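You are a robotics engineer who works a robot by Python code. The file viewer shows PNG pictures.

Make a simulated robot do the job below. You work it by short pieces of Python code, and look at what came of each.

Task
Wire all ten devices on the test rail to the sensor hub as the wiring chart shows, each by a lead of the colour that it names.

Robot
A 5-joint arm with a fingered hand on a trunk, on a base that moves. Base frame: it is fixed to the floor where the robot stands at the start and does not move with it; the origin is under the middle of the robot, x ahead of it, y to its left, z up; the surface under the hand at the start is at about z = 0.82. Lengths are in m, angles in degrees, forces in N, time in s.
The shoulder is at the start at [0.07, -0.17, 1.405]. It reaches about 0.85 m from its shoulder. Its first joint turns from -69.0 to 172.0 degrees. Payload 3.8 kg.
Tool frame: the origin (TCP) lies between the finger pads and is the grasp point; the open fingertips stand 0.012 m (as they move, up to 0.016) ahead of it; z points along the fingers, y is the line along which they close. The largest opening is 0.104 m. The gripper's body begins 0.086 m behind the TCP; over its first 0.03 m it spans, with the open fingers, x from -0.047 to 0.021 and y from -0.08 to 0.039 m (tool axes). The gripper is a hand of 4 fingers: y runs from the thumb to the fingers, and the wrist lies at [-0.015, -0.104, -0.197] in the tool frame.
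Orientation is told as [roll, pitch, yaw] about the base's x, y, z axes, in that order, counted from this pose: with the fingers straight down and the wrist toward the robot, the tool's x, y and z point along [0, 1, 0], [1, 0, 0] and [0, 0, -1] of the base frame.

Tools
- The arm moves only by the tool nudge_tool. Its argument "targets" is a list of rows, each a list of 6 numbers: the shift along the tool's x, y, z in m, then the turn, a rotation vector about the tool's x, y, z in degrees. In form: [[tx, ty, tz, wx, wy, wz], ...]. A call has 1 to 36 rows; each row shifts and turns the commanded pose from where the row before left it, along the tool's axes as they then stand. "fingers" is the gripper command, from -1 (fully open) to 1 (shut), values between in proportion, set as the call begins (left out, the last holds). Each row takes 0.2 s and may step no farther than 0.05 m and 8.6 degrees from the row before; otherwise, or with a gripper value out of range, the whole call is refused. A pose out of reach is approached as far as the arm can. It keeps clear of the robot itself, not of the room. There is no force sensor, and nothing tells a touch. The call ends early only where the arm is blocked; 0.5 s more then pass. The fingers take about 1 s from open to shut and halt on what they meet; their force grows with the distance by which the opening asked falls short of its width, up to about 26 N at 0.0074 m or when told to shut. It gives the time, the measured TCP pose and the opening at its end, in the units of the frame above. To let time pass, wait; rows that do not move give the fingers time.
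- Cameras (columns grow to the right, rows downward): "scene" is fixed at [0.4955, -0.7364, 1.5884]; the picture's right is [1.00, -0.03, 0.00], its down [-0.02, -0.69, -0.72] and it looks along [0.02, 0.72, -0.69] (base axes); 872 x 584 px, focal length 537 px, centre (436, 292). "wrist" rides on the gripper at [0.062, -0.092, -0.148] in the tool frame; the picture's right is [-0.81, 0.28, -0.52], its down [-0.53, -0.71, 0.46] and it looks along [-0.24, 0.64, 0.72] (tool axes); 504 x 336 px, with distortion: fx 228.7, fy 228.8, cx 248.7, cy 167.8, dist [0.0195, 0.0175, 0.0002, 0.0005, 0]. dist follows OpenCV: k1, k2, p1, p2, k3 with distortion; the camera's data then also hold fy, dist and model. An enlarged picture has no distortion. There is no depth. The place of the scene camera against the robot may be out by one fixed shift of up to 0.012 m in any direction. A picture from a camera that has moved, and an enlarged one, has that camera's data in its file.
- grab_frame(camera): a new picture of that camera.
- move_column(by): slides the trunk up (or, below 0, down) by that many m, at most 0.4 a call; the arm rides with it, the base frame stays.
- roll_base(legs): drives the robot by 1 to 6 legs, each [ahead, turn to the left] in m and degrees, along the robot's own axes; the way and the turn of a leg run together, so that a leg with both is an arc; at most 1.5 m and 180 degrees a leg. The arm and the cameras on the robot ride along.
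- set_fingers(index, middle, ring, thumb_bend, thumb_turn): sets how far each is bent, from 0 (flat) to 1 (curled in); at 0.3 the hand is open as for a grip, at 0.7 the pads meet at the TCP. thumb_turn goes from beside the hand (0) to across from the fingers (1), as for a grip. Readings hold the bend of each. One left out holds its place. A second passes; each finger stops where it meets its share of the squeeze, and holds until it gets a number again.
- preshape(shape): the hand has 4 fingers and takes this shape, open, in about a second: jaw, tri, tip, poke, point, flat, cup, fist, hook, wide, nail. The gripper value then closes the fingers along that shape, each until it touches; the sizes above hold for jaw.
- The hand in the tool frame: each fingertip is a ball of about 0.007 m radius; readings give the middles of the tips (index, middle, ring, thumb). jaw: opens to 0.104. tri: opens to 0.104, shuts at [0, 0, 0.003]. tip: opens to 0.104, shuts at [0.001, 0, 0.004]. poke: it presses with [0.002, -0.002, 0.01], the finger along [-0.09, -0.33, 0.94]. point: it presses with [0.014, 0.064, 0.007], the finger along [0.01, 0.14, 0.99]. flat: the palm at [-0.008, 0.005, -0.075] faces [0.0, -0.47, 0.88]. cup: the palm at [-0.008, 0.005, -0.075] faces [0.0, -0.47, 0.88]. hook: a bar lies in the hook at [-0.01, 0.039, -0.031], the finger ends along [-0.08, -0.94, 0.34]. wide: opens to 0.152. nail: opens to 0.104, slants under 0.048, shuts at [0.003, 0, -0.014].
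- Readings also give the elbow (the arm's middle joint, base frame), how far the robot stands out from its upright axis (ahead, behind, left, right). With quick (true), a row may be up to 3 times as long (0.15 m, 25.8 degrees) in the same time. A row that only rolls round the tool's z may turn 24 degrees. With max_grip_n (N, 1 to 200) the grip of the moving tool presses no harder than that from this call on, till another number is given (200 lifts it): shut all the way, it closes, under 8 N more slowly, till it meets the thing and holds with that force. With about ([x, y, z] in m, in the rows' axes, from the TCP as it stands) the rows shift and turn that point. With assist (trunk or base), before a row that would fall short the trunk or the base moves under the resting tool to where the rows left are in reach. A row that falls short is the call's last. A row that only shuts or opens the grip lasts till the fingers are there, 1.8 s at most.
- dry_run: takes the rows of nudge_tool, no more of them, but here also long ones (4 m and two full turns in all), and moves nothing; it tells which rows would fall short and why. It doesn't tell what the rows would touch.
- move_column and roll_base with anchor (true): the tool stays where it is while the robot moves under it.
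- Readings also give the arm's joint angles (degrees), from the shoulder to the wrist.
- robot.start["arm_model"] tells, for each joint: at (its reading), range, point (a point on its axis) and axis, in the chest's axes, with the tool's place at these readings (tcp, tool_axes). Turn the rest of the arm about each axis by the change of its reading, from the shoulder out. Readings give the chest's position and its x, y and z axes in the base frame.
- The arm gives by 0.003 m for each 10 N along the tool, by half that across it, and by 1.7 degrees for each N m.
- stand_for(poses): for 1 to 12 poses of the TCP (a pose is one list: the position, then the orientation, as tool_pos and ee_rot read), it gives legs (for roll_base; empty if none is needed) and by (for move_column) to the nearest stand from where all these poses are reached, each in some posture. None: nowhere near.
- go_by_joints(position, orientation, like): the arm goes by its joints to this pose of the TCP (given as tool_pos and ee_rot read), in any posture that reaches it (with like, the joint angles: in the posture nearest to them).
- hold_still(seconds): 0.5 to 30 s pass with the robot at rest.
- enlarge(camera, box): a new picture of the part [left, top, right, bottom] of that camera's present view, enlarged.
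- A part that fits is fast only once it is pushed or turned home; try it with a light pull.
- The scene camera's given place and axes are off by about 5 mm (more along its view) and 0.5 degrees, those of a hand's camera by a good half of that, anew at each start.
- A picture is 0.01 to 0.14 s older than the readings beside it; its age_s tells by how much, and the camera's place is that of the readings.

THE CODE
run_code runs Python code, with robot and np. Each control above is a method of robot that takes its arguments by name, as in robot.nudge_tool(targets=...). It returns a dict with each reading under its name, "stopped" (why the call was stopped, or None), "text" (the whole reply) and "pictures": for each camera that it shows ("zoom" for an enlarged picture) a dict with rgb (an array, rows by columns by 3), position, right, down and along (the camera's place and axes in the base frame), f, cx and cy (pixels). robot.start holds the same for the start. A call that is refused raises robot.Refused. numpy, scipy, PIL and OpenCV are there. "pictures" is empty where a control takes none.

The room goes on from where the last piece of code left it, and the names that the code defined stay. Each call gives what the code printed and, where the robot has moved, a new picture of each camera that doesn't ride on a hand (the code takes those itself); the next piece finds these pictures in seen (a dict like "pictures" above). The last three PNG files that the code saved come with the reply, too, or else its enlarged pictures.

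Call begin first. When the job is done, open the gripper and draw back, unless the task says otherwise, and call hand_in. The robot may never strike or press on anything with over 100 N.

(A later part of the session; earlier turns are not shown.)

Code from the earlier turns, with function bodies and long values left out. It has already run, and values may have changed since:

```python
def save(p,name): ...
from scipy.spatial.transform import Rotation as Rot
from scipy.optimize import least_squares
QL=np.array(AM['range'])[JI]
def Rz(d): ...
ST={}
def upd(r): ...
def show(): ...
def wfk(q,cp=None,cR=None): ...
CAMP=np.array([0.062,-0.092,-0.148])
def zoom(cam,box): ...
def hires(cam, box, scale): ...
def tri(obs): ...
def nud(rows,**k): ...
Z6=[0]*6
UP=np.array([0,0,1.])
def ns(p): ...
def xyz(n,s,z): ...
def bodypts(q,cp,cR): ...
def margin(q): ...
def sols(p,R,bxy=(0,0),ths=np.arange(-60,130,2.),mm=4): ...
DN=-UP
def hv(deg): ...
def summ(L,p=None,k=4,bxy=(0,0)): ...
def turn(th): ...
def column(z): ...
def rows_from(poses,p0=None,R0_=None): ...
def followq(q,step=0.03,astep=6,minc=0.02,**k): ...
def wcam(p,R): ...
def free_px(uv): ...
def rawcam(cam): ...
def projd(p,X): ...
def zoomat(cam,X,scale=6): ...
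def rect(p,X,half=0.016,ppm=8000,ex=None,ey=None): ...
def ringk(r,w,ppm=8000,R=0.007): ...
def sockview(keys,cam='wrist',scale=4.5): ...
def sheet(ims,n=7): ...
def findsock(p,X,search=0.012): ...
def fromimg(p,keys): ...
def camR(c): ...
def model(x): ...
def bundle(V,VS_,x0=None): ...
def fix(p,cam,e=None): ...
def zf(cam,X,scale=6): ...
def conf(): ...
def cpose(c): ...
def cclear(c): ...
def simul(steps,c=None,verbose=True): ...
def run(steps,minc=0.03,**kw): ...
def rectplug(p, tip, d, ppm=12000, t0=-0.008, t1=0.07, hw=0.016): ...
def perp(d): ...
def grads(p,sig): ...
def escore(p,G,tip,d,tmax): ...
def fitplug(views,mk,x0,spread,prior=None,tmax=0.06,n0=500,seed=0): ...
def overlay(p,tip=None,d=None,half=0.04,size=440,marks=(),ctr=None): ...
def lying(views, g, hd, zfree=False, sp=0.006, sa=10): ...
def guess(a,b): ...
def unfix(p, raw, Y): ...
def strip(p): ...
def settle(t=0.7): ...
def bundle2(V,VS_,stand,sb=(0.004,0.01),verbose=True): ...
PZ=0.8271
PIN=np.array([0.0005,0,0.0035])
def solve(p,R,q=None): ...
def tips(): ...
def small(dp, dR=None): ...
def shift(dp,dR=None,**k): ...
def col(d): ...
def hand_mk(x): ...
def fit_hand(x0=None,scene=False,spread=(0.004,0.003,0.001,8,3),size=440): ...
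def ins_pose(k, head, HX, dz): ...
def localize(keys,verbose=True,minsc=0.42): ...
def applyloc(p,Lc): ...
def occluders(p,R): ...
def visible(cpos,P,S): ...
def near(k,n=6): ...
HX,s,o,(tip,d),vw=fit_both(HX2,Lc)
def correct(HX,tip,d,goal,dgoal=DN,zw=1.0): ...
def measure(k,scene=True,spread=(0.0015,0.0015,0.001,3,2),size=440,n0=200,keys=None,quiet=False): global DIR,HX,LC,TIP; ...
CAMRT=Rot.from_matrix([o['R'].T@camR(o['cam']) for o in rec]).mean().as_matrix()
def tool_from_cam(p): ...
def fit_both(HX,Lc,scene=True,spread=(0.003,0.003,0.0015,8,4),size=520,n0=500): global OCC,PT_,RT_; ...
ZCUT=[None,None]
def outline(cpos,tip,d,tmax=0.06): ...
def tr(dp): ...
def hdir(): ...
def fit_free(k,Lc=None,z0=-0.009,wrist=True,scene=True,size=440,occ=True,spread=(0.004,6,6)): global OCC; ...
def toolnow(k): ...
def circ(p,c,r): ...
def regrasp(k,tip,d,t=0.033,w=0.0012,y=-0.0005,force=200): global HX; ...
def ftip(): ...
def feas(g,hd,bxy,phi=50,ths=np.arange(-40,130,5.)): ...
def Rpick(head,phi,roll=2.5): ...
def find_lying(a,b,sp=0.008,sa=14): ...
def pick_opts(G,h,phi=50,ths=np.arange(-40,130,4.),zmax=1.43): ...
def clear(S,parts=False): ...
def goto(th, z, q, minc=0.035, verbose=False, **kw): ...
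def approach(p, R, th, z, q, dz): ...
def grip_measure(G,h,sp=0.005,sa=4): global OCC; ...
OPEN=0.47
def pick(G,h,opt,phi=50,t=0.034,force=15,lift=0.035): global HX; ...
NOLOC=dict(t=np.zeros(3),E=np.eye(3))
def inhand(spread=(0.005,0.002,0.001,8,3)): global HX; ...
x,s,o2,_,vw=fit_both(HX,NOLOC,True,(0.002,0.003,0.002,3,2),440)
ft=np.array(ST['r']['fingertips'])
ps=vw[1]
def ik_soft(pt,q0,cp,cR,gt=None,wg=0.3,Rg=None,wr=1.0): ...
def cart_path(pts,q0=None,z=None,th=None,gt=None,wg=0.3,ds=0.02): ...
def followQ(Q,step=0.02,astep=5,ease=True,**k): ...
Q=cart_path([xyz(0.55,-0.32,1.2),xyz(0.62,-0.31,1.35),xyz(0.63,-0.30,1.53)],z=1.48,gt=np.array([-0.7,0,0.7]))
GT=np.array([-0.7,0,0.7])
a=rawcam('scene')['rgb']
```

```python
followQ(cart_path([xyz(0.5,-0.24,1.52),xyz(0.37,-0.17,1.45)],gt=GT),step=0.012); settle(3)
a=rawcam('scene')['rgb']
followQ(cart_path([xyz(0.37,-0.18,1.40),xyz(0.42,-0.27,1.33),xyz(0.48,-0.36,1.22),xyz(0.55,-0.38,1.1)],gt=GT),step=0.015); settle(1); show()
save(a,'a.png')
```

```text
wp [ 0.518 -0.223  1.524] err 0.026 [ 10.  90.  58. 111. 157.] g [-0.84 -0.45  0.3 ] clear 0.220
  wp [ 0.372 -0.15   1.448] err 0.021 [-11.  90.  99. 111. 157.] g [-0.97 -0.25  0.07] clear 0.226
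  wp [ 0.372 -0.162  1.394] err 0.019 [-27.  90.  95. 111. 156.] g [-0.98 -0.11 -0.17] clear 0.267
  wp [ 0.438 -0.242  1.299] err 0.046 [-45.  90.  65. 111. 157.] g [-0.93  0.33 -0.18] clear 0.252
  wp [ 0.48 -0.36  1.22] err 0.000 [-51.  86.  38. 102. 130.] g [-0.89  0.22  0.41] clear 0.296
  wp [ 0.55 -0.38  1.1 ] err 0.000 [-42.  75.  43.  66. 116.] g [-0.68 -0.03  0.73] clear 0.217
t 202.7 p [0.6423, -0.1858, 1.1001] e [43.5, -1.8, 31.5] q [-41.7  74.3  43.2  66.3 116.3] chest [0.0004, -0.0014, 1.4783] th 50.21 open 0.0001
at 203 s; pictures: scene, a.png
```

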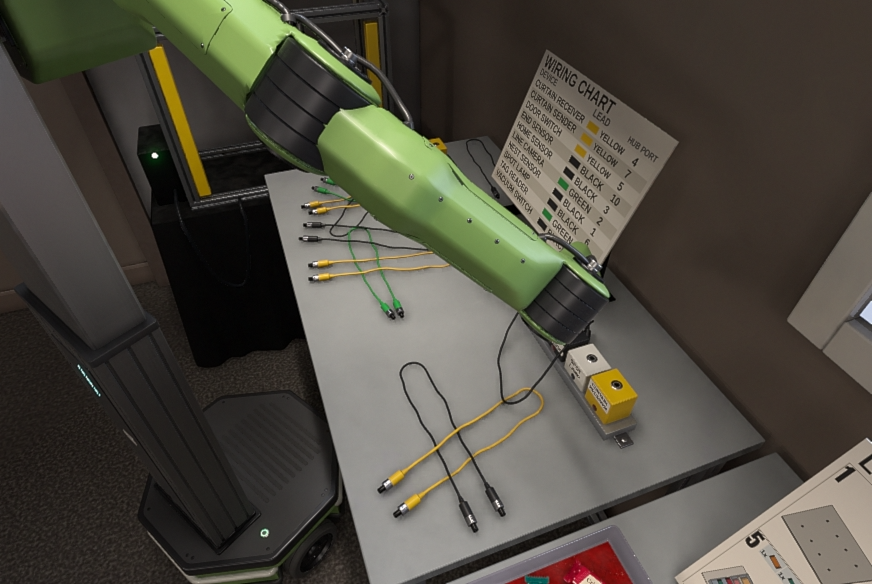

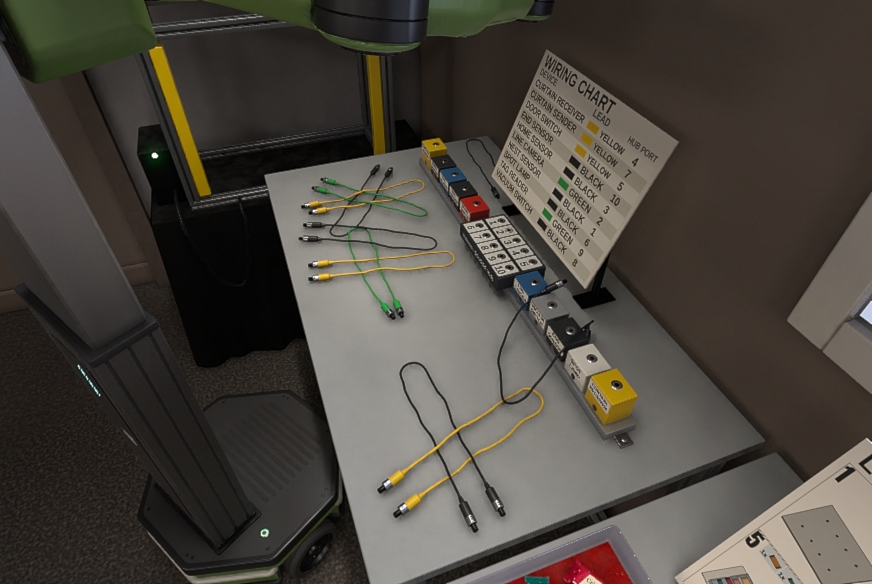

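```python
nud([Z6]*2,fingers=OPEN)
def lookat(target,cpos,gt=None,verbose=True):
    best=None; rng=np.random.default_rng(1)
    for i in range(12):
        q0=ST['q'] if i==0 else rng.uniform([-60,20,30,-90,-60],[10,120,130,60,160])
        def f(q):
            p,R=wfk(q); c=p+R@CAMP; d=R.T@(np.array(target)-c); d/=np.linalg.norm(d); want=CAMRT@np.array([-0.42,-0.12,0.9])
            return np.r_[(c-cpos)*8,(d-want)*2,(q-ST['q'])*6e-4]
        s=least_squares(f,np.clip(q0,QL[:,0]+5,QL[:,1]-5),bounds=(QL[:,0]+4,QL[:,1]-4))
        mc=min(clear(bodypts(ST['q']+(s.x-ST['q'])*t,ST['cp'],ST['cR'])).min() for t in np.linspace(0,1,15))
        if mc>0.06 and(best is None or s.cost<best[0]): best=(s.cost,s.x,mc)
    if verbose: print('look',best)
    followq(best[1]); settle(0.5)
lookat(xyz(0.68,-0.28,0.87),xyz(0.55,-0.2,1.2))
pw=fix(hires('wrist',[30,50,260,260],4),'wrist'); ps=fix(zoom('scene',[490,260,640,360]),'scene'); save(pw,'a.png'); save(ps,'b.png'); show()
```

```text
look (np.float64(0.09061322879742692), array([-62.    , 122.7473,  99.7827, -23.0121,  29.0494]), np.float64(0.11274951054003204))
t 210.2 p [0.7044, 0.039, 1.1026] e [-47.1, 40.4, 110.4] q [-62.9 123.8  99.6 -23.4  30.2] chest [0.0004, 0.0004, 1.4793] th 50.21 open 0.0274
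at 210 s; pictures: scene, a.png, b.png
```

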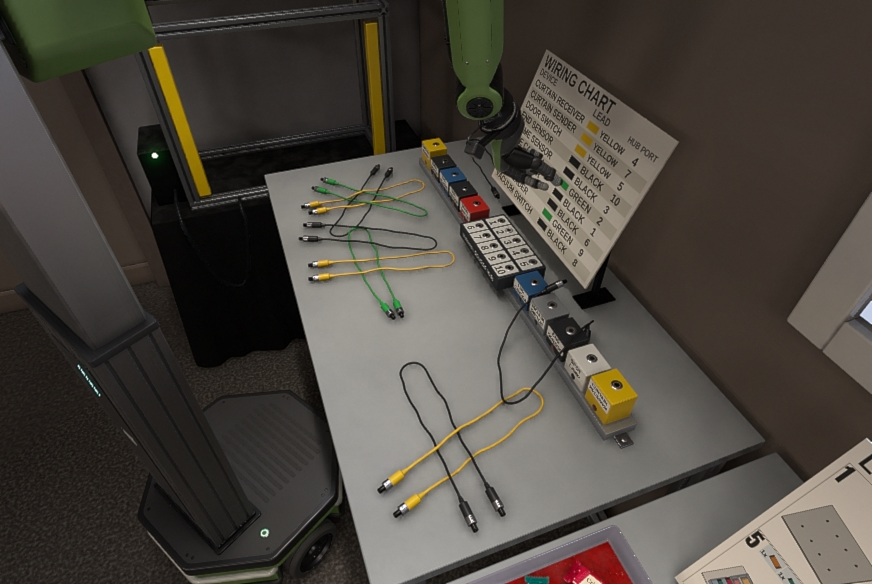

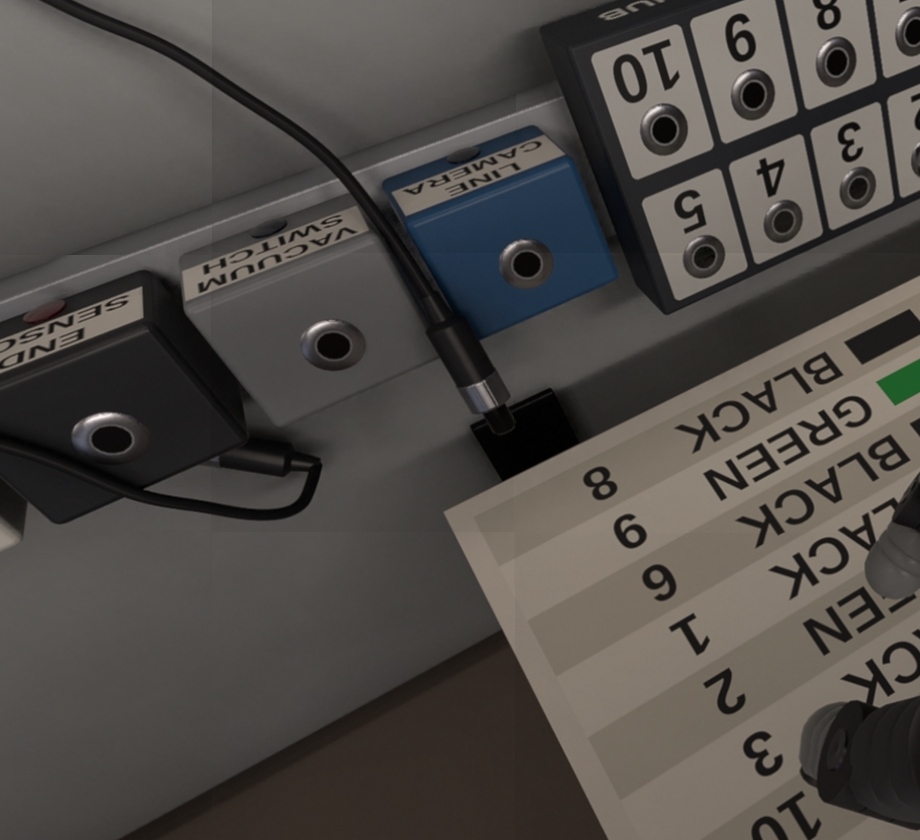

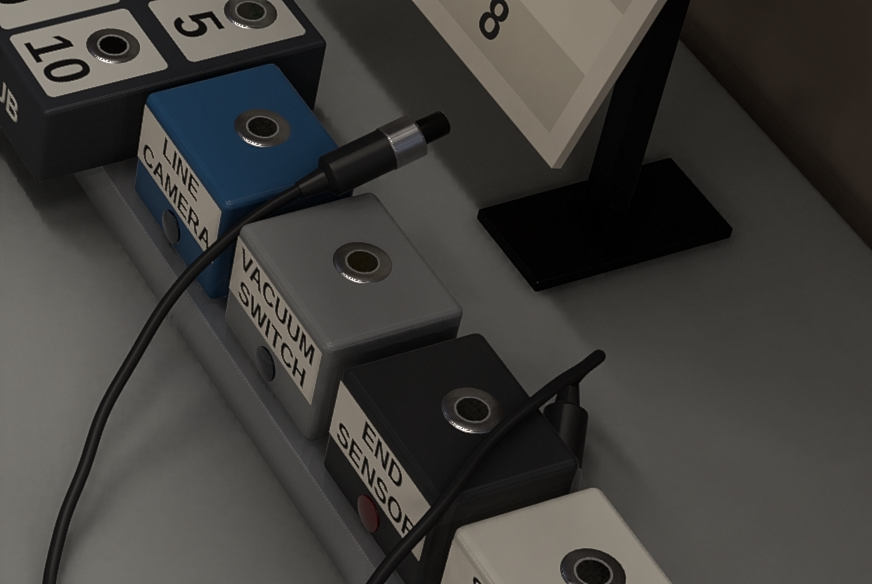

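```python
Lc=localize(near('VS')); pw=applyloc(pw,Lc)
def fit3d(views,tip,d,sp=0.003,sa=6):
    a,b=perp(d)
    def mk(x):
        dd=d+np.radians(x[3])*a+np.radians(x[4])*b; dd/=np.linalg.norm(dd); return tip-0.025*d+x[:3]+0.025*dd,dd
    x,s=fitplug(views,mk,np.zeros(5),[sp]*3+[sa]*2,n0=700); t,dd=mk(x); print('tip',ns(t),'dir',np.round(ns(dd),3),s); return t,dd,[overlay(p,t,dd) for p in views]
A,e1=tri([(pw,507,428),(ps,446,122)]);B,e2=tri([(pw,427,300),(ps,299,187)]); print(ns(A),ns(B),e1,e2,np.linalg.norm(A-B))
tA,dA,o=fit3d([pw,ps],A,(A-B)/np.linalg.norm(A-B))
B,e2=tri([(pw,308,465),(ps,569,384)]);A,e1=tri([(pw,221,459),(ps,567,456)]); print(ns(A),ns(B),e1,e2,np.linalg.norm(A-B))
save(np.hstack(o),'a.png')
def Rgrasp(d,phi):
    y=np.cross(DN,d); y/=np.linalg.norm(y); y*=np.sign(phi); dn=np.cross(d,y)*np.sign(phi); c,s=np.cos(np.radians(phi)),abs(np.sin(np.radians(phi))); z=c*d+s*dn; return np.c_[np.cross(y,z),y,z]
print(np.abs(Rgrasp(hv(30),50)-Rpick(30,50,0)).max(),np.abs(Rgrasp(hv(30),-50)-Rpick(30,-50,0)).max())
for phi in(50,60,-50):
    R=Rgrasp(dA,phi); print(phi); summ(sols(tA-0.03*dA-R@PIN,R,ST['cp'][:2],ths=np.arange(-30,110,3.)),k=6)
```

```text
loc mm [0.1 0.2 0.6] deg [ 0.   -0.01  0.02] [('VS', 0.89, 0.01), ('LC', 0.97, 0.03), ('ES', 0.83, 0.01), ('10', 1.1, 0.03), ('5', 0.82, 0.01)] weak []
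[ 0.7306 -0.2299  0.9004] [ 0.6774 -0.2318  0.8903] [0.0, 0.0] [0.0006, 0.0006] 0.05415404024903235
tip [ 0.7301 -0.2302  0.9015] dir [0.968 0.014 0.25 ] [1.6, 1.88]
[ 0.7307 -0.326   0.8369] [ 0.7454 -0.3023  0.8417] [0.0007, 0.0007] [0.0004, 0.0004] 0.028232716334096603
1.1102230246251565e-16 1.1102230246251565e-16
50
   th 57 z 1.200 [-16.  65. 107. -91. 167.] g 2.15 arm clear 0.099
   th 75 z 1.332 [ -43.   64.   88.  -75. -161.] g 3.23 arm clear 0.099
   th 81 z 1.357 [ -48.   61.   82.  -71. -155.] g 3.43 arm clear 0.099
   th 87 z 1.377 [ -51.   57.   76.  -66. -150.] g 3.58 arm clear 0.099
   th 93 z 1.393 [ -53.   53.   70.  -62. -146.] g 3.71 arm clear 0.099
   th 99 z 1.406 [ -55.   49.   63.  -57. -143.] g 3.82 arm clear 0.099
   th 105 z 1.416 [ -55.   44.   56.  -52. -140.] g 3.94 arm clear 0.099
60
   th 54 z 1.219 [ -3.  55. 103. -94. 147.] g 1.74 arm clear 0.112
   th 57 z 1.259 [-10.  56.  99. -89. 154.] g 2.12 arm clear 0.112
   th 60 z 1.291 [-15.  57.  95. -84. 159.] g 2.43 arm clear 0.112
   th 63 z 1.318 [-19.  57.  91. -80. 165.] g 2.67 arm clear 0.112
   th 93 z 1.472 [ -35.   45.   47.  -48. -166.] g 4.71 arm clear 0.112
   th 96 z 1.480 [ -34.   43.   41.  -44. -165.] g 5.05 arm clear 0.112
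-50
   th 45 z 1.179 [-29.  89.  88.  17.  14.] g 1.45 arm clear 0.088
   th 48 z 1.222 [-30.  83.  84.  18.   9.] g 1.61 arm clear 0.088
   th 51 z 1.260 [-30.  77.  79.  21.   4.] g 1.75 arm clear 0.088
   th 54 z 1.295 [-30.  71.  74.  24.   1.] g 1.85 arm clear 0.088
   th 57 z 1.326 [-30.  67.  68.  27.  -3.] g 2.00 arm clear 0.088
   th 60 z 1.354 [-29.  62.  61.  32.  -5.] g 2.15 arm clear 0.088
   th 63 z 1.379 [-27.  59.  53.  36.  -8.] g 2.39 arm clear 0.088
   th 66 z 1.400 [-25.  56.  45.  41. -10.] g 2.78 arm clear 0.088
   th 69 z 1.415 [-23.  53.  36.  46. -11.] g 3.81 arm clear 0.088
   th 72 z 1.425 [-21.  51.  27.  52. -12.] g 6.60 arm clear 0.088
at 210 s; pictures: a.png
```

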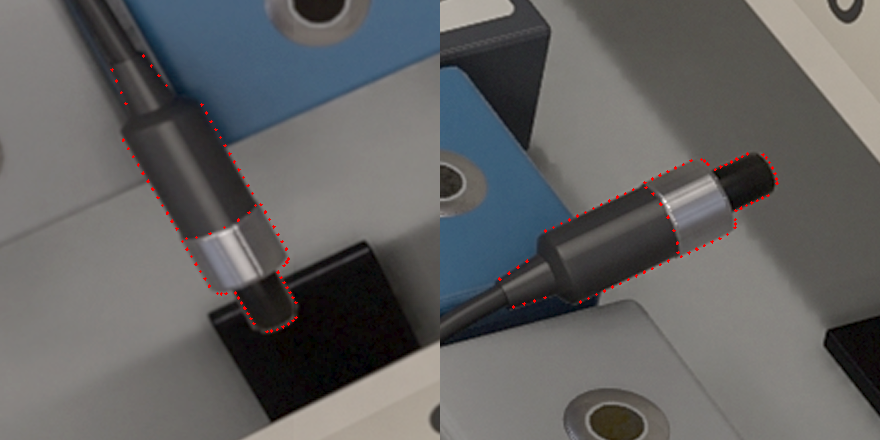

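```python
phi=58; R=Rgrasp(dA,phi); HX=np.array([0.031,0.0013,0.0,phi,0]); a,_d=hand_mk(HX); p=tA-R@a
L=sols(p,R,ST['cp'][:2],ths=[58]); summ(L); th,z,q,_=L[0]
approach(p,R,th,z,q,0.025); settle(0.5); show()
pt,Rt=toolnow('VS'); dp=tA-(pt+Rt@a); print(ns(dp)*1000); shift(dp+UP*0.003); settle(0.5)
Lc=localize(near('VS')); pw=applyloc(zf('wrist',tA-0.025*dA,4),Lc); pt,Rt=tool_from_cam(pw); dp=tA-(pt+Rt@a); print(ns(dp)*1000)
save(np.hstack([overlay(x,tA,dA,marks=[pt+np.array(ST['r']['fingertips'])[[0,3]]@Rt.T]) for x in(pw,zf('scene',tA-0.02*dA))]),'a.png')
```

```text
th 58 z 1.260 [-13.  58.  99. -88. 159.] g 2.24 arm clear 0.111
t 223.3 p [0.7344, 0.0051, 0.9198] e [46.4, 0.3, -70.2] q [-13.   57.8  99.1 -87.2 158.1] chest [0.0008, -0.0005, 1.2844] th 57.97 open 0.0274
[ -0.9187  -0.9682 -22.1985]
loc mm [ 0.9  0.1 -0.4] deg [ 0.02 -0.01  0.01] [('LC', 0.57, 0.01), ('SL', 0.44, 0.01)] weak [('VS', 0.11), ('ES', 0.05)]
[-0.3318 -1.1049 -3.4568]
at 226 s; pictures: scene, a.png
```

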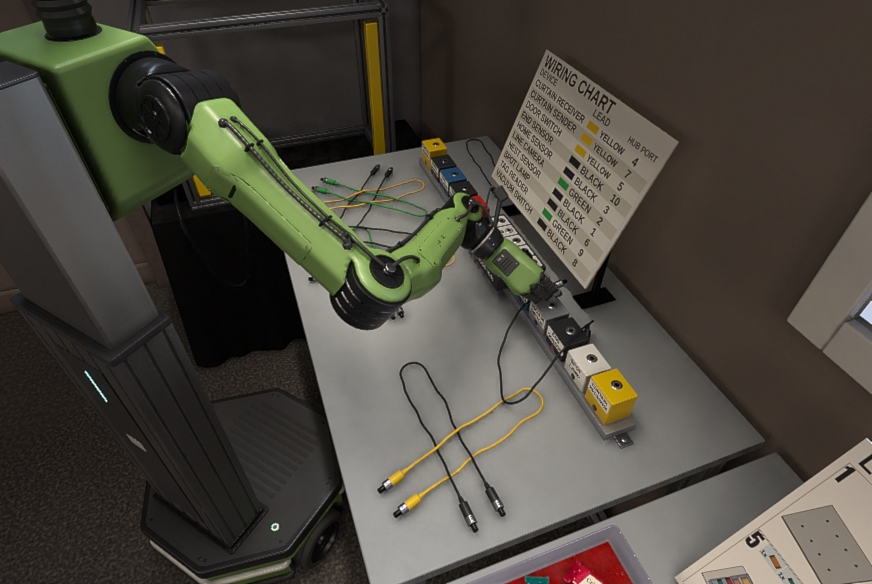

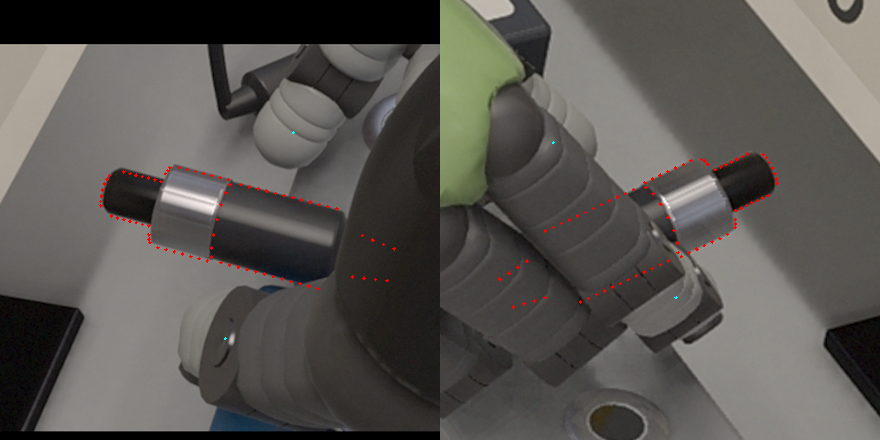

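```python
shift(dp*[0.6,0.6,1]); settle(0.5); nud([Z6],fingers=1,max_grip_n=6); settle(0.5); col(0.008); col(0.02); settle(0.5)
ZCUT[1]=None
o=measure('VS',spread=(0.003,0.003,0.002,8,4)); print(ftip(),ST['r']['time'])
settle(15); o+=measure('VS'); print(ftip(),ST['r']['time'])
save(np.hstack(o),'a.png')
```

```text
loc mm [0.5 0.1 0.2] deg [ 0.   -0.01  0.  ] [('LC', 0.9, 0.0)] weak [('VS', 0.01), ('ES', 0.1), ('SL', 0.16)]
HX [31.1  0.3 -1.8 58.  -2. ] [1.56, 0.97] | tip-sock n,s,z [47.4 38.2 45.5] tilt [55.4  3.1] open 0.0115
[  1.6  10.2   3.2   0.6 -15.1   3.2] 231.6
loc mm [0.5 0.1 0.2] deg [ 0.   -0.01  0.  ] [('LC', 0.91, 0.0)] weak [('VS', 0.01), ('ES', 0.1), ('SL', 0.15)]
HX [31.1  0.3 -1.7 58.  -2. ] [1.55, 0.98] | tip-sock n,s,z [47.3 38.2 45.7] tilt [55.4  3.1] open 0.0115
[  1.6  10.2   3.2   0.6 -15.1   3.2] 246.6
at 247 s; pictures: scene, a.png
```

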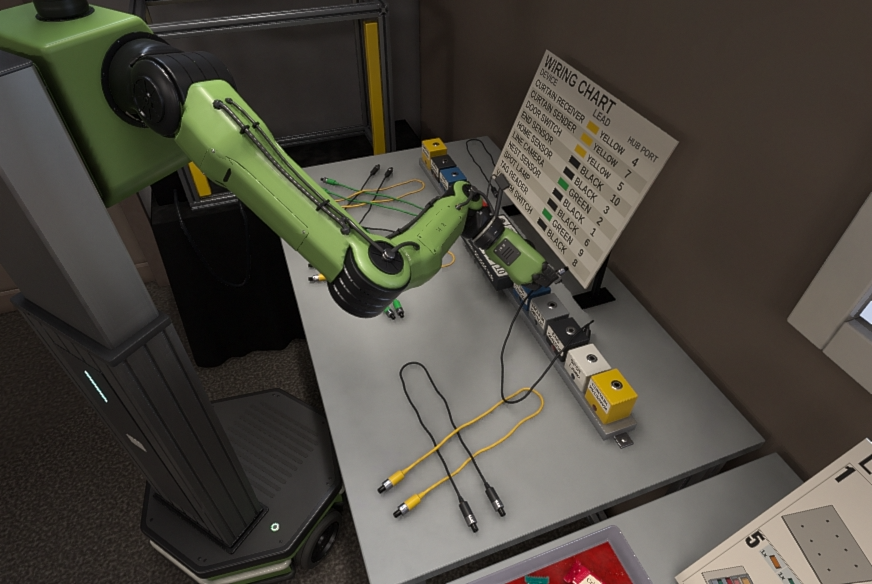

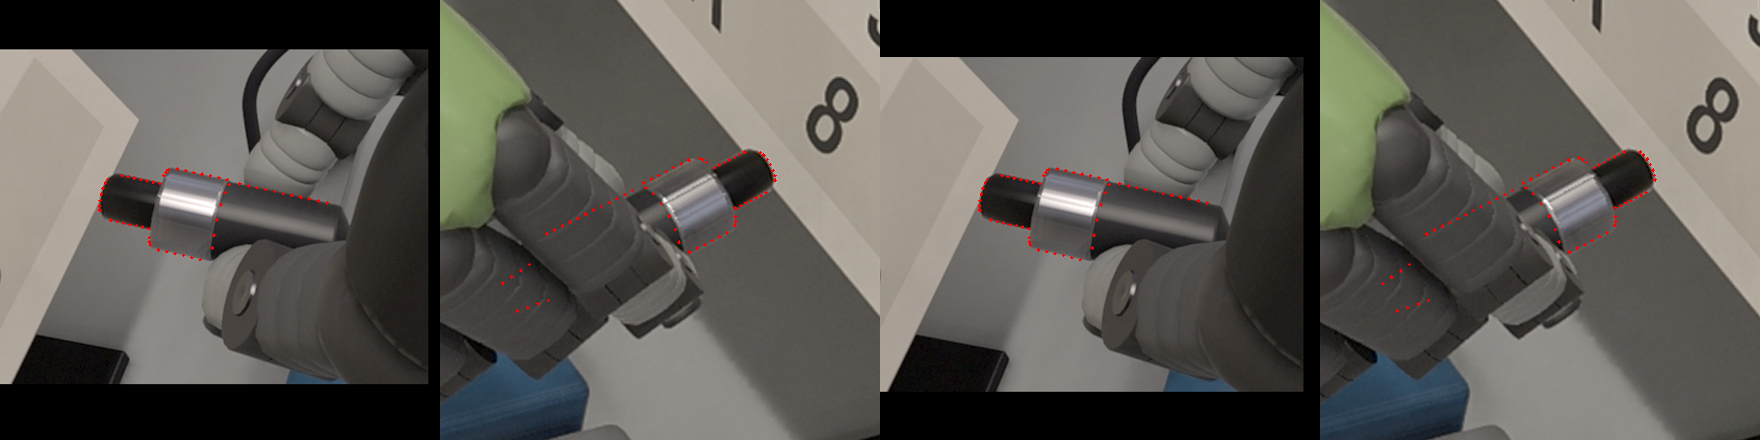

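```python
print(simul([('z',1.48)])[0]); col(1.48-ST['cp'][2]); settle(0.5); o=inhand(spread=(0.002,0.002,0.001,5,3))
Q=cart_path([xyz(0.62,-0.28,1.2),xyz(0.62,-0.30,1.36)],gt=GT)
Q2=cart_path([xyz(0.64,-0.31,1.5),xyz(0.5,-0.22,1.5),xyz(0.38,-0.15,1.45),xyz(0.38,-0.16,1.39),xyz(0.44,-0.25,1.32),xyz(0.50,-0.33,1.2),xyz(0.56,-0.35,1.08)],q0=Q[-1],gt=GT)
followQ(Q); settle(0.5); o+=inhand(spread=(0.002,0.002,0.001,8,3)); save(np.hstack(o),'a.png')
```

```text
z 1.48 -> nsz [ 0.696 -0.23   1.116] minclear 0.045
0.04528219278287988
HX [32.   3.4  0.1 60.5 -1.8] [1.34] open 0.0115 [  1.6  10.2   3.2   0.6 -15.1   3.2]
  wp [ 0.62 -0.28  1.2 ] err 0.001 [ -42.   82.  119. -111.  168.] g [-0.58 -0.52  0.63] clear 0.129
  wp [ 0.708 -0.287  1.319] err 0.098 [ -29.   89.  108. -111.  168.] g [-0.76 -0.53  0.38] clear 0.181
  wp [ 0.744 -0.301  1.508] err 0.105 [   5.   89.  102. -111.  168.] g [-0.99 -0.08  0.1 ] clear 0.159
  wp [ 0.65  -0.095  1.523] err 0.197 [   7.   89.  140. -111.  168.] g [-0.99 -0.1   0.03] clear 0.162
  wp [ 0.645 -0.099  1.396] err 0.275 [ -13.   89.  140. -111.  168.] g [-0.92 -0.23  0.33] clear 0.253
  wp [ 0.596 -0.139  1.258] err 0.254 [ -36.   89.  140. -111.  168.] g [-0.68 -0.35  0.64] clear 0.253
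  wp [ 0.528 -0.195  1.172] err 0.181 [ -55.   89.  140. -111.  168.] g [-0.41 -0.4   0.82] clear 0.259
  wp [ 0.535 -0.323  1.138] err 0.071 [ -62.   84.  123. -111.  168.] g [-0.28 -0.61  0.74] clear 0.261
  wp [ 0.56 -0.35  1.08] err 0.000 [-46.  68. 108. -98. 168.] g [-0.5  -0.39  0.78] clear 0.199
HX [31.3  1.3 -1.8 61.2  2.7] [1.2] open 0.0087 [  0.4  10.4   3.3   0.6 -15.1   3.2]
at 256 s; pictures: scene, a.png
```

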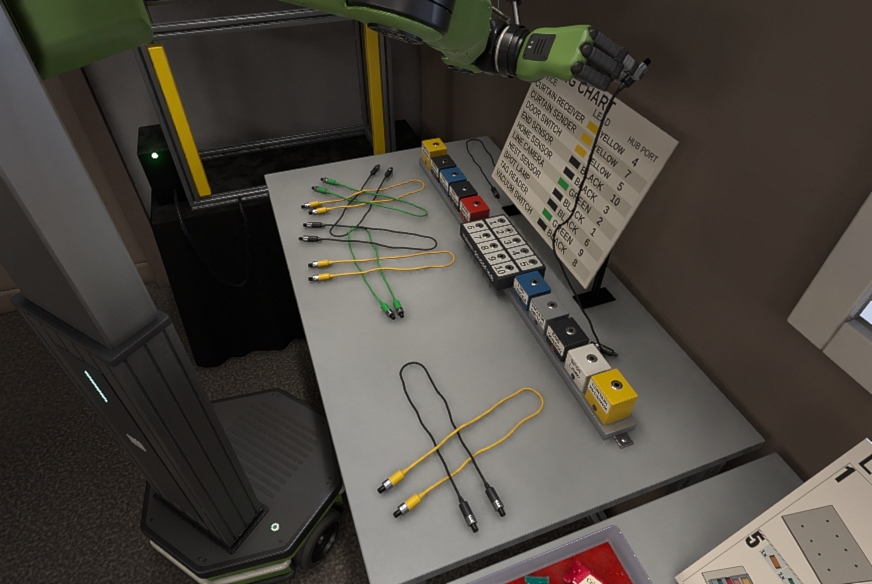

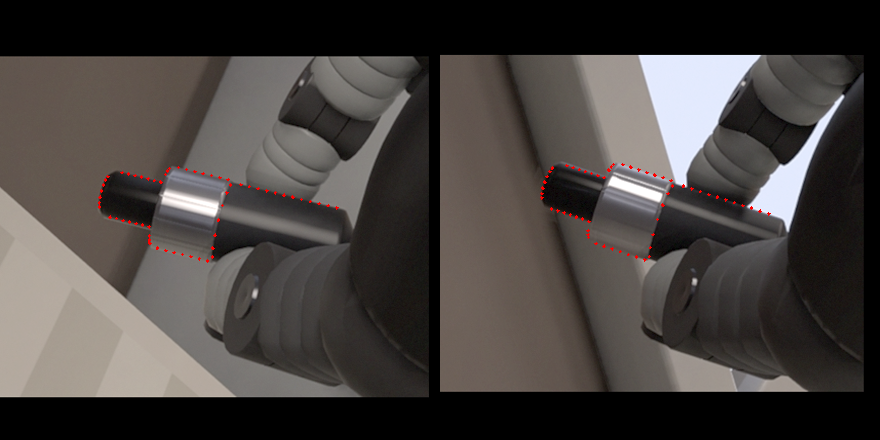

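```python
QM=QL.mean(1); QH=(QL[:,1]-QL[:,0])/2
def ik_soft(pt,q0,cp,cR,gt=None,wg=0.3,Rg=None,wr=1.0):
    def f(q):
        p,R=wfk(q,cp,cR); r=[(p-pt)*100,(q-q0)*0.02,np.maximum(np.abs(q-QM)-(QH-14),0)**2*0.004]
        if gt is not None: r.append((R.T@DN-gt)*wg)
        if Rg is not None: r.append(Rot.from_matrix(R@Rg.T).as_rotvec()*wr)
        return np.concatenate(r)
    return least_squares(f,q0,method='lm').x
Q=cart_path([xyz(0.70,-0.31,1.5)],gt=GT)
Q2=cart_path([xyz(0.5,-0.24,1.5),xyz(0.38,-0.17,1.45),xyz(0.38,-0.18,1.39),xyz(0.44,-0.26,1.32),xyz(0.50,-0.33,1.2),xyz(0.56,-0.35,1.08)],q0=Q[-1],gt=GT)
print(np.abs(np.diff(np.vstack([ST['q'],Q,Q2]),axis=0)).max(0), min(margin(np.array(Q+Q2))))
```

```text
wp [ 0.708 -0.309  1.5  ] err 0.008 [   3.   90.  105. -122.  164.] g [-0.97 -0.17  0.16] clear 0.193
  wp [ 0.564 -0.192  1.508] err 0.081 [   6.   88.  148. -147.  175.] g [-1.    0.04  0.01] clear 0.201
  wp [ 0.477 -0.124  1.421] err 0.111 [ -16.   87.  175. -144.  175.] g [-0.94 -0.12  0.32] clear 0.356
  wp [ 0.45  -0.151  1.33 ] err 0.097 [ -40.   87.  173. -142.  174.] g [-0.7  -0.27  0.66] clear 0.418
  wp [ 0.469 -0.239  1.265] err 0.065 [ -57.   88.  153. -143.  174.] g [-0.45 -0.6   0.66] clear 0.381
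  wp [ 0.507 -0.329  1.187] err 0.015 [ -64.   85.  128. -126.  166.] g [-0.21 -0.74  0.64] clear 0.315
  wp [ 0.56 -0.35  1.08] err 0.000 [-51.  72. 109. -94. 161.] g [-0.34 -0.45  0.83] clear 0.199
[6.8319 2.5814 5.6395 5.3953 5.406 ] -32.45368655178024
at 256 s; pictures: none, as the robot has not moved
```

```python
def ik_soft(pt,q0,cp,cR,gt=None,wg=0.3,q6=None):
    def f(q):
        p,R=wfk(q,cp,cR); r=[(p-pt)*100,(q-q0)*0.02,np.maximum(np.abs(q-QM)-(QH-10),0)**2*0.2]
        if gt is not None: r.append((R.T@DN-gt)*wg)
        if q6 is not None: r.append([(q[3]-q6)*0.2])
        return np.concatenate(r)
    return least_squares(f,q0,method='lm').x
def cart_path(pts,q0=None,z=None,th=None,gt=None,wg=0.5,ds=0.02):
    q=ST['q'].copy() if q0 is None else q0; cp=np.r_[ST['cp'][:2],ST['cp'][2] if z is None else z]; cR=Rz(ST['th'] if th is None else th); Q=[]; p0=wfk(q,cp,cR)[0]
    for P in pts:
        q6=None
        if isinstance(P,tuple): P,q6=P
        a6=q[3]; n=max(1,int(np.ceil(np.linalg.norm(P-p0)/ds)),0 if q6 is None else int(abs(q6-a6)/4))
        for t in np.linspace(0,1,n+1)[1:]: q=ik_soft(p0+(P-p0)*t,q,cp,cR,gt,wg,None if q6 is None else a6+(q6-a6)*t); Q.append(q)
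        p,R=wfk(q,cp,cR); print('  wp',np.round(ns(p),3),'err %.3f'%np.linalg.norm(p-P),np.round(q),'g',np.round(R.T@DN,2),'clear %.3f'%min(clear(bodypts(x,cp,cR)).min() for x in Q[-n:]),'lim %.0f'%min(margin(np.array(Q[-n:])))); p0=P
    return Q
Q=cart_path([(xyz(0.71,-0.33,1.42),-80),(xyz(0.71,-0.33,1.5),-40)],gt=GT)
Q2=cart_path([(xyz(0.62,-0.28,1.5),10),(xyz(0.5,-0.22,1.48),45),(xyz(0.40,-0.16,1.44),55),(xyz(0.40,-0.17,1.39),55),(xyz(0.45,-0.25,1.32),50),(xyz(0.50,-0.33,1.2),35),(xyz(0.56,-0.35,1.08),20)],q0=Q[-1],gt=GT)
print(np.abs(np.diff(np.vstack([ST['q'],Q,Q2]),axis=0)).max(0))
```

```text
wp [ 0.753 -0.33   1.412] err 0.044 [ -13.   90.   96. -107.  163.] g [-0.86 -0.42  0.27] clear 0.151 lim 8
  wp [ 0.79  -0.33   1.504] err 0.080 [  4.  90.  91. -96. 163.] g [-0.97 -0.18  0.15] clear 0.115 lim 8
  wp [ 0.767 -0.246  1.51 ] err 0.151 [   4.   90.  106. -101.  163.] g [-0.98 -0.17  0.13] clear 0.115 lim 9
  wp [ 0.67  -0.091  1.477] err 0.213 [  -1.   89.  136. -106.  163.] g [-0.96 -0.23  0.19] clear 0.163 lim 6
  wp [ 0.401 -0.087  1.426] err 0.074 [-17.  90.  96. 107. 157.] g [-0.98 -0.17 -0.01] clear 0.231 lim 6
  wp [ 0.402 -0.107  1.361] err 0.069 [-35.  90.  90. 107. 156.] g [-0.97  0.04 -0.24] clear 0.230 lim 7
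  wp [ 0.476 -0.212  1.261] err 0.075 [-54.  90.  57. 107. 156.] g [-0.85  0.51 -0.11] clear 0.211 lim 7
  wp [ 0.531 -0.323  1.151] err 0.058 [-58.  82.  40.  83. 156.] g [-0.7   0.62  0.36] clear 0.246 lim 7
  wp [ 0.582 -0.348  1.046] err 0.041 [-58.  78.  53.  41. 156.] g [-0.55  0.46  0.7 ] clear 0.153 lim 8
[  2.6819   0.8241  47.5829 199.8592   6.0847]
at 256 s; pictures: none, as the robot has not moved
```

```python
Q=cart_path([xyz(0.70,-0.28,1.42),xyz(0.69,-0.22,1.52)],gt=GT)
Q2=cart_path([(xyz(0.62,-0.08,1.52),-95),(xyz(0.6,0.03,1.52),-50),(xyz(0.55,0.08,1.52),0),(xyz(0.48,0.04,1.5),50),(xyz(0.42,-0.04,1.48),90),xyz(0.41,-0.10,1.44)],q0=Q[-1],gt=GT)
print(np.abs(np.diff(np.vstack([ST['q'],Q,Q2]),axis=0)).max(0))
for th in (45,35,25):
    print(th,ns(wfk(Q2[-1],None,Rz(th))[0]))
```

```text
wp [ 0.745 -0.272  1.412] err 0.046 [ -12.   90.  106. -108.  163.] g [-0.87 -0.39  0.29] clear 0.161 lim 7
  wp [ 0.731 -0.204  1.525] err 0.044 [   7.   90.  116. -108.  163.] g [-0.98 -0.16  0.11] clear 0.161 lim 7
  wp [ 0.668 -0.078  1.524] err 0.048 [   6.   90.  137. -103.  162.] g [-0.98 -0.2   0.09] clear 0.182 lim 7
  wp [0.637 0.07  1.525] err 0.055 [  5.  89. 136. -63. 163.] g [-0.96 -0.25  0.09] clear 0.233 lim 7
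  wp [0.568 0.129 1.524] err 0.052 [  5.  88. 113.  15. 162.] g [-0.94 -0.32  0.13] clear 0.260 lim 7
  wp [0.484 0.057 1.501] err 0.018 [  3.  91. 101.  62. 155.] g [-0.88 -0.37  0.29] clear 0.257 lim 14
  wp [ 0.42  -0.035  1.48 ] err 0.005 [ -1.  92.  97.  94. 154.] g [-0.91 -0.32  0.27] clear 0.244 lim 17
  wp [ 0.411 -0.085  1.438] err 0.015 [-13.  91.  94. 107. 154.] g [-0.97 -0.22  0.08] clear 0.237 lim 8
[13.1127 16.4789  7.2067 18.6718  5.6363]
45 [ 0.3813 -0.1749  1.4377]
35 [ 0.3452 -0.2384  1.4377]
25 [ 0.2987 -0.2947  1.4377]
at 256 s; pictures: none, as the robot has not moved
```

```python
followQ(Q,step=0.012); settle(1); a=rawcam('scene')['rgb']; print(ST['r']['opening'])
followQ(Q2[:-3],step=0.015,astep=6); settle(1); show(); o=inhand(spread=(0.002,0.002,0.001,8,3))
upd(robot.roll_base(legs=[[0,-18]])); settle(2); show(); print(ns(ST['p']))
Q3=cart_path([ST['p']-UP*0.06,xyz(0.42,-0.31,1.31),(xyz(0.48,-0.37,1.2),60),(xyz(0.56,-0.35,1.08),30)],gt=GT)
save(a,'a.png')
```

```text
0.0116
t 279.9 p [0.4128, 0.0824, 1.4676] e [73.6, -17.1, 113.7] q [ -4.4  93.5  96.   99.5 151.4] chest [0.0002, -0.0011, 1.4796] th 57.97 open 0.0114
HX [30.4  2.8 -1.2 72.3  2.4] [1.14] open 0.0114 [  0.4  10.4   3.3  -0.5 -14.8   3.4]
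t 285.9 p [0.4189, -0.0503, 1.4684] e [73.5, -17.1, 95.6] q [ -4.3  93.5  96.   99.6 151.5] chest [0.0009, -0.0016, 1.4802] th 39.93 open 0.0098
[ 0.3809 -0.1813  1.4684]
  wp [ 0.381 -0.181  1.408] err 0.000 [-19.  97.  95.  97. 141.] g [-0.94 -0.24  0.22] clear 0.316 lim 16
  wp [ 0.422 -0.308  1.308] err 0.003 [-39.  91.  63. 106. 148.] g [-0.98  0.17  0.03] clear 0.314 lim 9
  wp [ 0.492 -0.366  1.186] err 0.019 [-49.  90.  56.  75. 155.] g [-0.8   0.48  0.35] clear 0.289 lim 11
  wp [ 0.56 -0.35  1.08] err 0.000 [-36.  71.  71.  30. 137.] g [-0.81  0.11  0.58] clear 0.195 lim 16
at 286 s; pictures: scene, a.png
```

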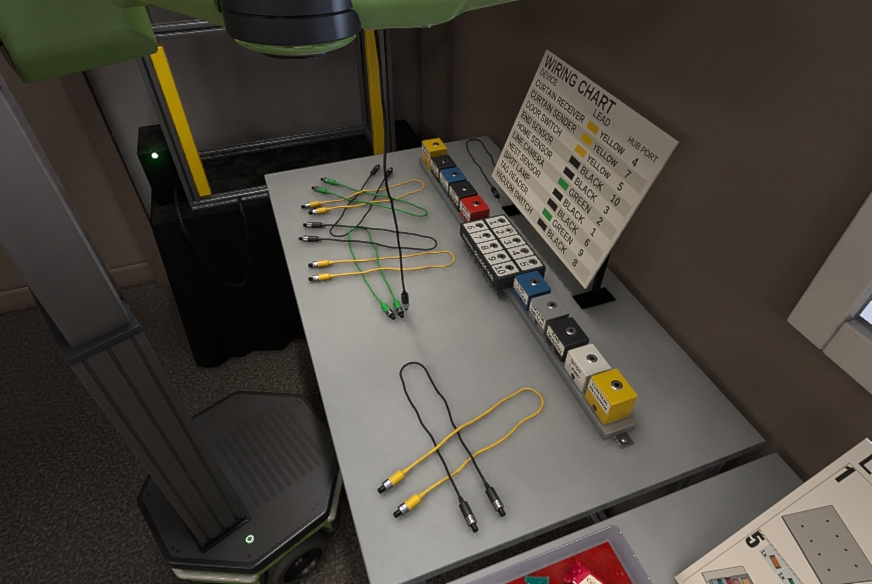

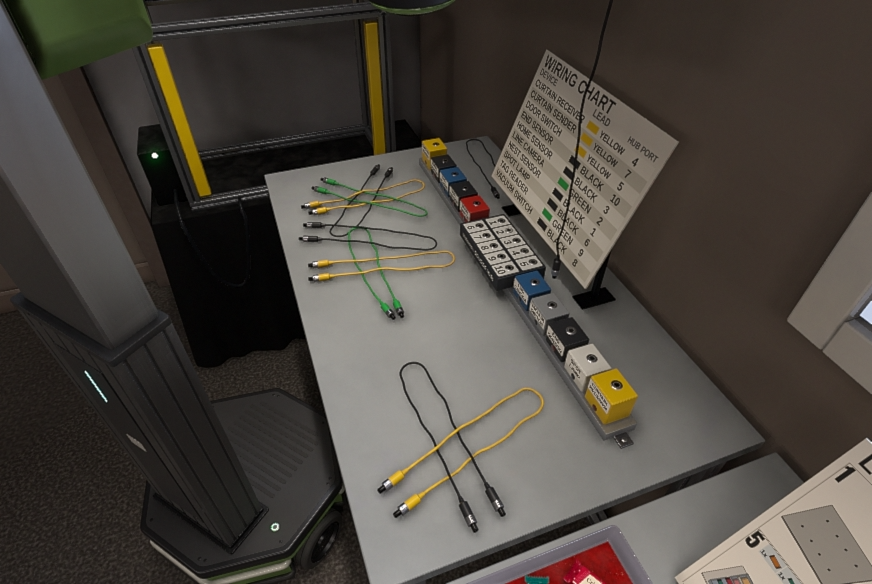

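```python
followQ(Q3,step=0.015); settle(0.5); show(); o=inhand(spread=(0.002,0.002,0.001,12,3)); save(o[0],'a.png')
for pos,hd in [((0.54,-0.2),130),((0.54,-0.2),110),((0.55,-0.24),120)]:
    print(pos,hd); summ(pick_opts(xyz(*pos,PZ),hd,ths=[ST['th'],45,50]),k=6)
```

```text
t 299.9 p [0.6414, -0.1515, 1.0762] e [54.7, 6.3, 1.9] q [-35.7  71.1  71.2  29.5 136.7] chest [-0.0001, -0.0009, 1.4788] th 39.93 open 0.0101
HX [30.7  2.2 -1.  76.1  2.4] [1.54] open 0.0101 [  1.4   9.7   3.5   0.9 -15.3   2.3]
(0.54, -0.2) 130
   th 45 z 1.200 [-46.  90.  88.  30. 121.] g 2.16 arm clear 0.095
   th 50 z 1.238 [-48.  82.  82.  32. 117.] g 2.34 arm clear 0.095
(0.54, -0.2) 110
   th 40 z 1.198 [-43.  87. 101.   5. 129.] g 1.99 arm clear 0.095
   th 45 z 1.245 [-44.  78.  95.   8. 123.] g 2.08 arm clear 0.095
   th 50 z 1.288 [-44.  69.  88.  12. 118.] g 2.12 arm clear 0.095
(0.55, -0.24) 120
   th 40 z 1.181 [-43.  92.  89.  25. 127.] g 2.02 arm clear 0.095
   th 45 z 1.224 [-45.  84.  83.  27. 122.] g 2.22 arm clear 0.095
   th 50 z 1.261 [-46.  76.  77.  30. 118.] g 2.39 arm clear 0.095
at 300 s; pictures: scene, a.png
```

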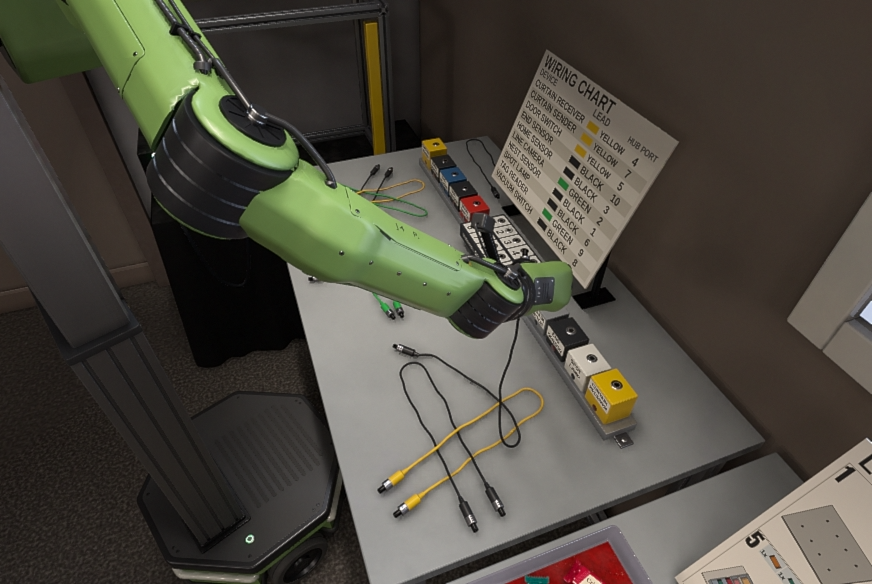

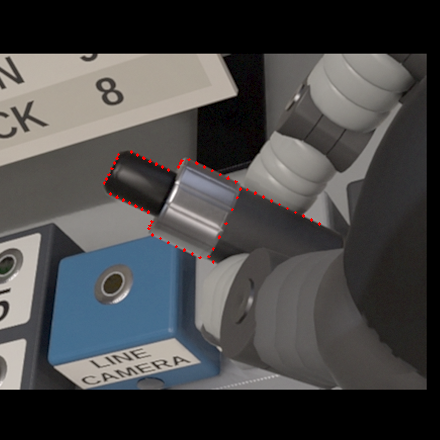

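```python
G=xyz(0.54,-0.2,PZ);h=110; th,z,q,_=pick_opts(G,h,ths=[ST['th']])[0]; R=Rpick(h,50); q,z=solve(G-R@PIN,R,q)
simul([('z',1.40),('q',q),('z',z+0.02)]); column(1.40); followq(q,step=0.02); column(z+0.015); col(-0.0135); nud([Z6]*3,fingers=OPEN); col(0.015); settle(0.5)
def pick_here(G,h,phi=50,t=0.033,force=6,lift=0.035,press=0.001):
    global HX
    ims=[]
    for i in range(2):
        G,h,s,o,pt,Rt=grip_measure(G,h,sp=0.006 if i==0 else 0.003,sa=8 if i==0 else 2); ims+=o; assert s[0]>0.8,('fit',s)
        dp=G+(0.033-t)*hv(h)-(pt+Rt@PIN); print(' pick offset',np.round(ns(dp)*1000,1),'head %.1f'%h,s)
        dR=Rpick(h,phi)@Rt.T; ang=np.degrees(Rot.from_matrix(dR).magnitude())
        if i==0:
            if np.linalg.norm(dp[:2])>0.0008 or ang>2.5: shift(dp*[1,1,0],dR if ang>2.5 else None)
            z1=dp[2]; col(dp[2]+0.006); settle(0.5)
        else:
            if np.linalg.norm(dp[:2])>0.0008: shift(dp*[1,1,0])
            col((dp[2]-0.006)/2-press)
    nud([Z6],fingers=1,max_grip_n=force); col(0.008); col(lift-0.008); settle(0.5)
    HX=np.array([t,0.0015,-0.001,phi,0.]); return ims
o=pick_here(G,h); ZCUT[1]=None; o=o[:1]+measure('10',spread=(0.004,0.003,0.002,6,3),keys=['10','9','8','7','6','LC']); print(ftip()); save(np.hstack(o),'a.png')
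```

```text
z 1.4 -> nsz [ 0.559 -0.348  0.999] minclear 0.126
   q [-42.54   87.251 101.487   5.203 129.259] -> nsz [ 0.54  -0.203  1.031] minclear 0.127
   z 1.218 -> nsz [ 0.54  -0.203  0.849] minclear 0.020
 pick offset [ -2.5  -0.7 -16.6] head 98.1 [1.37]
Traceback (most recent call last):
  File "code58", line 18, in <module>
    o=pick_here(G,h); ZCUT[1]=None; o=o[:1]+measure('10',spread=(0.004,0.003,0.002,6,3),keys=['10','9','8','7','6','LC']); print(ftip()); save(np.hstack(o),'a.png')
  File "code58", line 11, in pick_here
    if np.linalg.norm(dp[:2])>0.0008 or ang>2.5: shift(dp*[1,1,0],dR if ang>2.5 else None)
                                                 ~~~~~^^^^^^^^^^^^^^^^^^^^^^^^^^^^^^^^^^^^
  File "code24", line 11, in shift
    if np.abs(rows[0][:3]).max()>1e-4 or np.abs(rows[0][3:]).max()>0.05: nud(rows,**k)
                                                                         ~~~^^^^^^^^^^
  File "code8", line 1, in nud
    def nud(rows,**k): return upd(robot.nudge_tool(targets=[list(map(float,r)) for r in rows],**k))
                                  ~~~~~~~~~~~~~~~~^^^^^^^^^^^^^^^^^^^^^^^^^^^^^^^^^^^^^^^^^^^^^^^^
Refused: row 1 steps farther than a row can; nothing moved
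at 311 s; pictures: scene, 705_zoom.png
```

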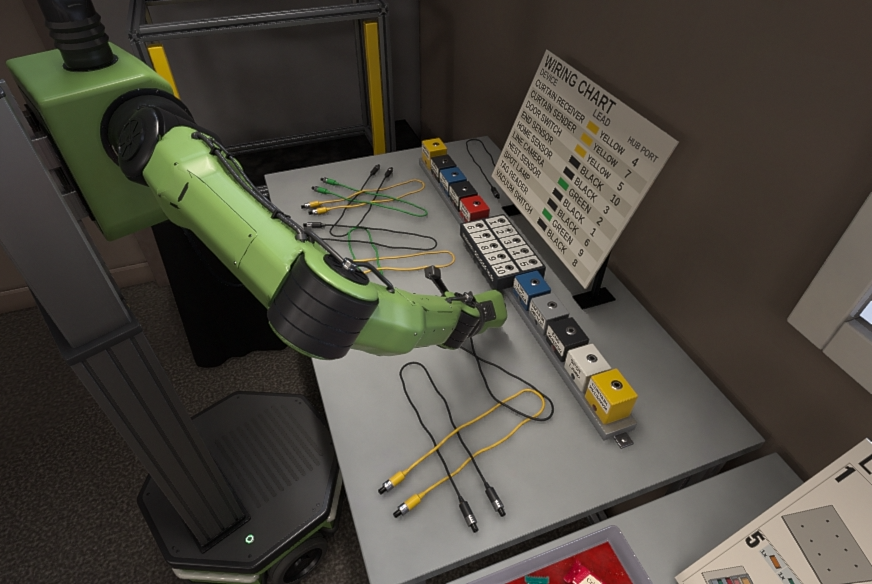

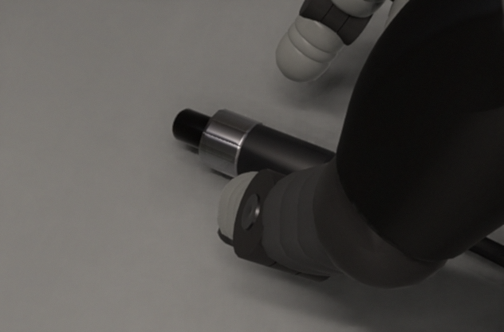

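```python
def small(dp,dR=None):
    q0=ST['q'].copy(); p0,R0_=wfk(q0); R1=R0_ if dR is None else dR@R0_
    q,z=solve(p0+dp,R1); dz=z-ST['cp'][2]; assert margin(q)>0.5,('limit',q)
    n=max(1,int(np.ceil(np.abs(q-q0).max()/2.5))); assert n<25,q
    return rows_from([wfk(q0+(q-q0)*t) for t in np.linspace(0,1,n+1)[1:]],p0,R0_),dz,q
def shift(dp,dR=None,**k):
    rows,dz,q=small(np.array(dp,float),dR)
    if dz>0.0002: col(dz)
    if len(rows)>1 or np.abs(rows[0][:3]).max()>1e-4 or np.abs(rows[0][3:]).max()>0.05: nud(rows,**k)
    if dz<-0.0002: col(dz)
    return dz
show(); print(ns(ST['p']))
o=pick_here(xyz(0.5375,-0.2007,PZ),98); ZCUT[1]=None; o=o[:1]+measure('10',spread=(0.004,0.003,0.002,6,3),keys=['10','9','8','7','6','LC']); print(ftip()); save(np.hstack(o),'a.png')
```

```text
t 311.3 p [0.5767, -0.0186, 0.8613] e [40.3, 2.5, 19.9] q [-42.5  87.1 101.4   5.4 129.2] chest [0.0016, 0.0, 1.2314] th 39.93 open 0.026
[ 0.5406 -0.2017  0.8613]
 pick offset [ -2.7  -0.5 -31.9] head 97.9 [1.12]
 pick offset [-0.8  0.3 -6. ] head 98.1 [1.66]
loc mm [-0.3 -0.5  1.3] deg [ 0.06 -0.   -0.03] [('10', 0.91, 0.04), ('9', 0.68, 0.02), ('8', 0.85, 0.06), ('7', 0.78, 0.03), ('6', 0.66, 0.08), ('LC', 0.57, 0.02)] weak []
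HX [33.5  4.2  3.3 49.   0.4] [1.81, 0.03] | tip-sock n,s,z [-113.7  -38.6  -16.7] tilt [10.9 56.2] open 0.0117
[  0.5  15.    3.9  -0.6 -11.3   3.4]
at 321 s; pictures: scene, a.png
```

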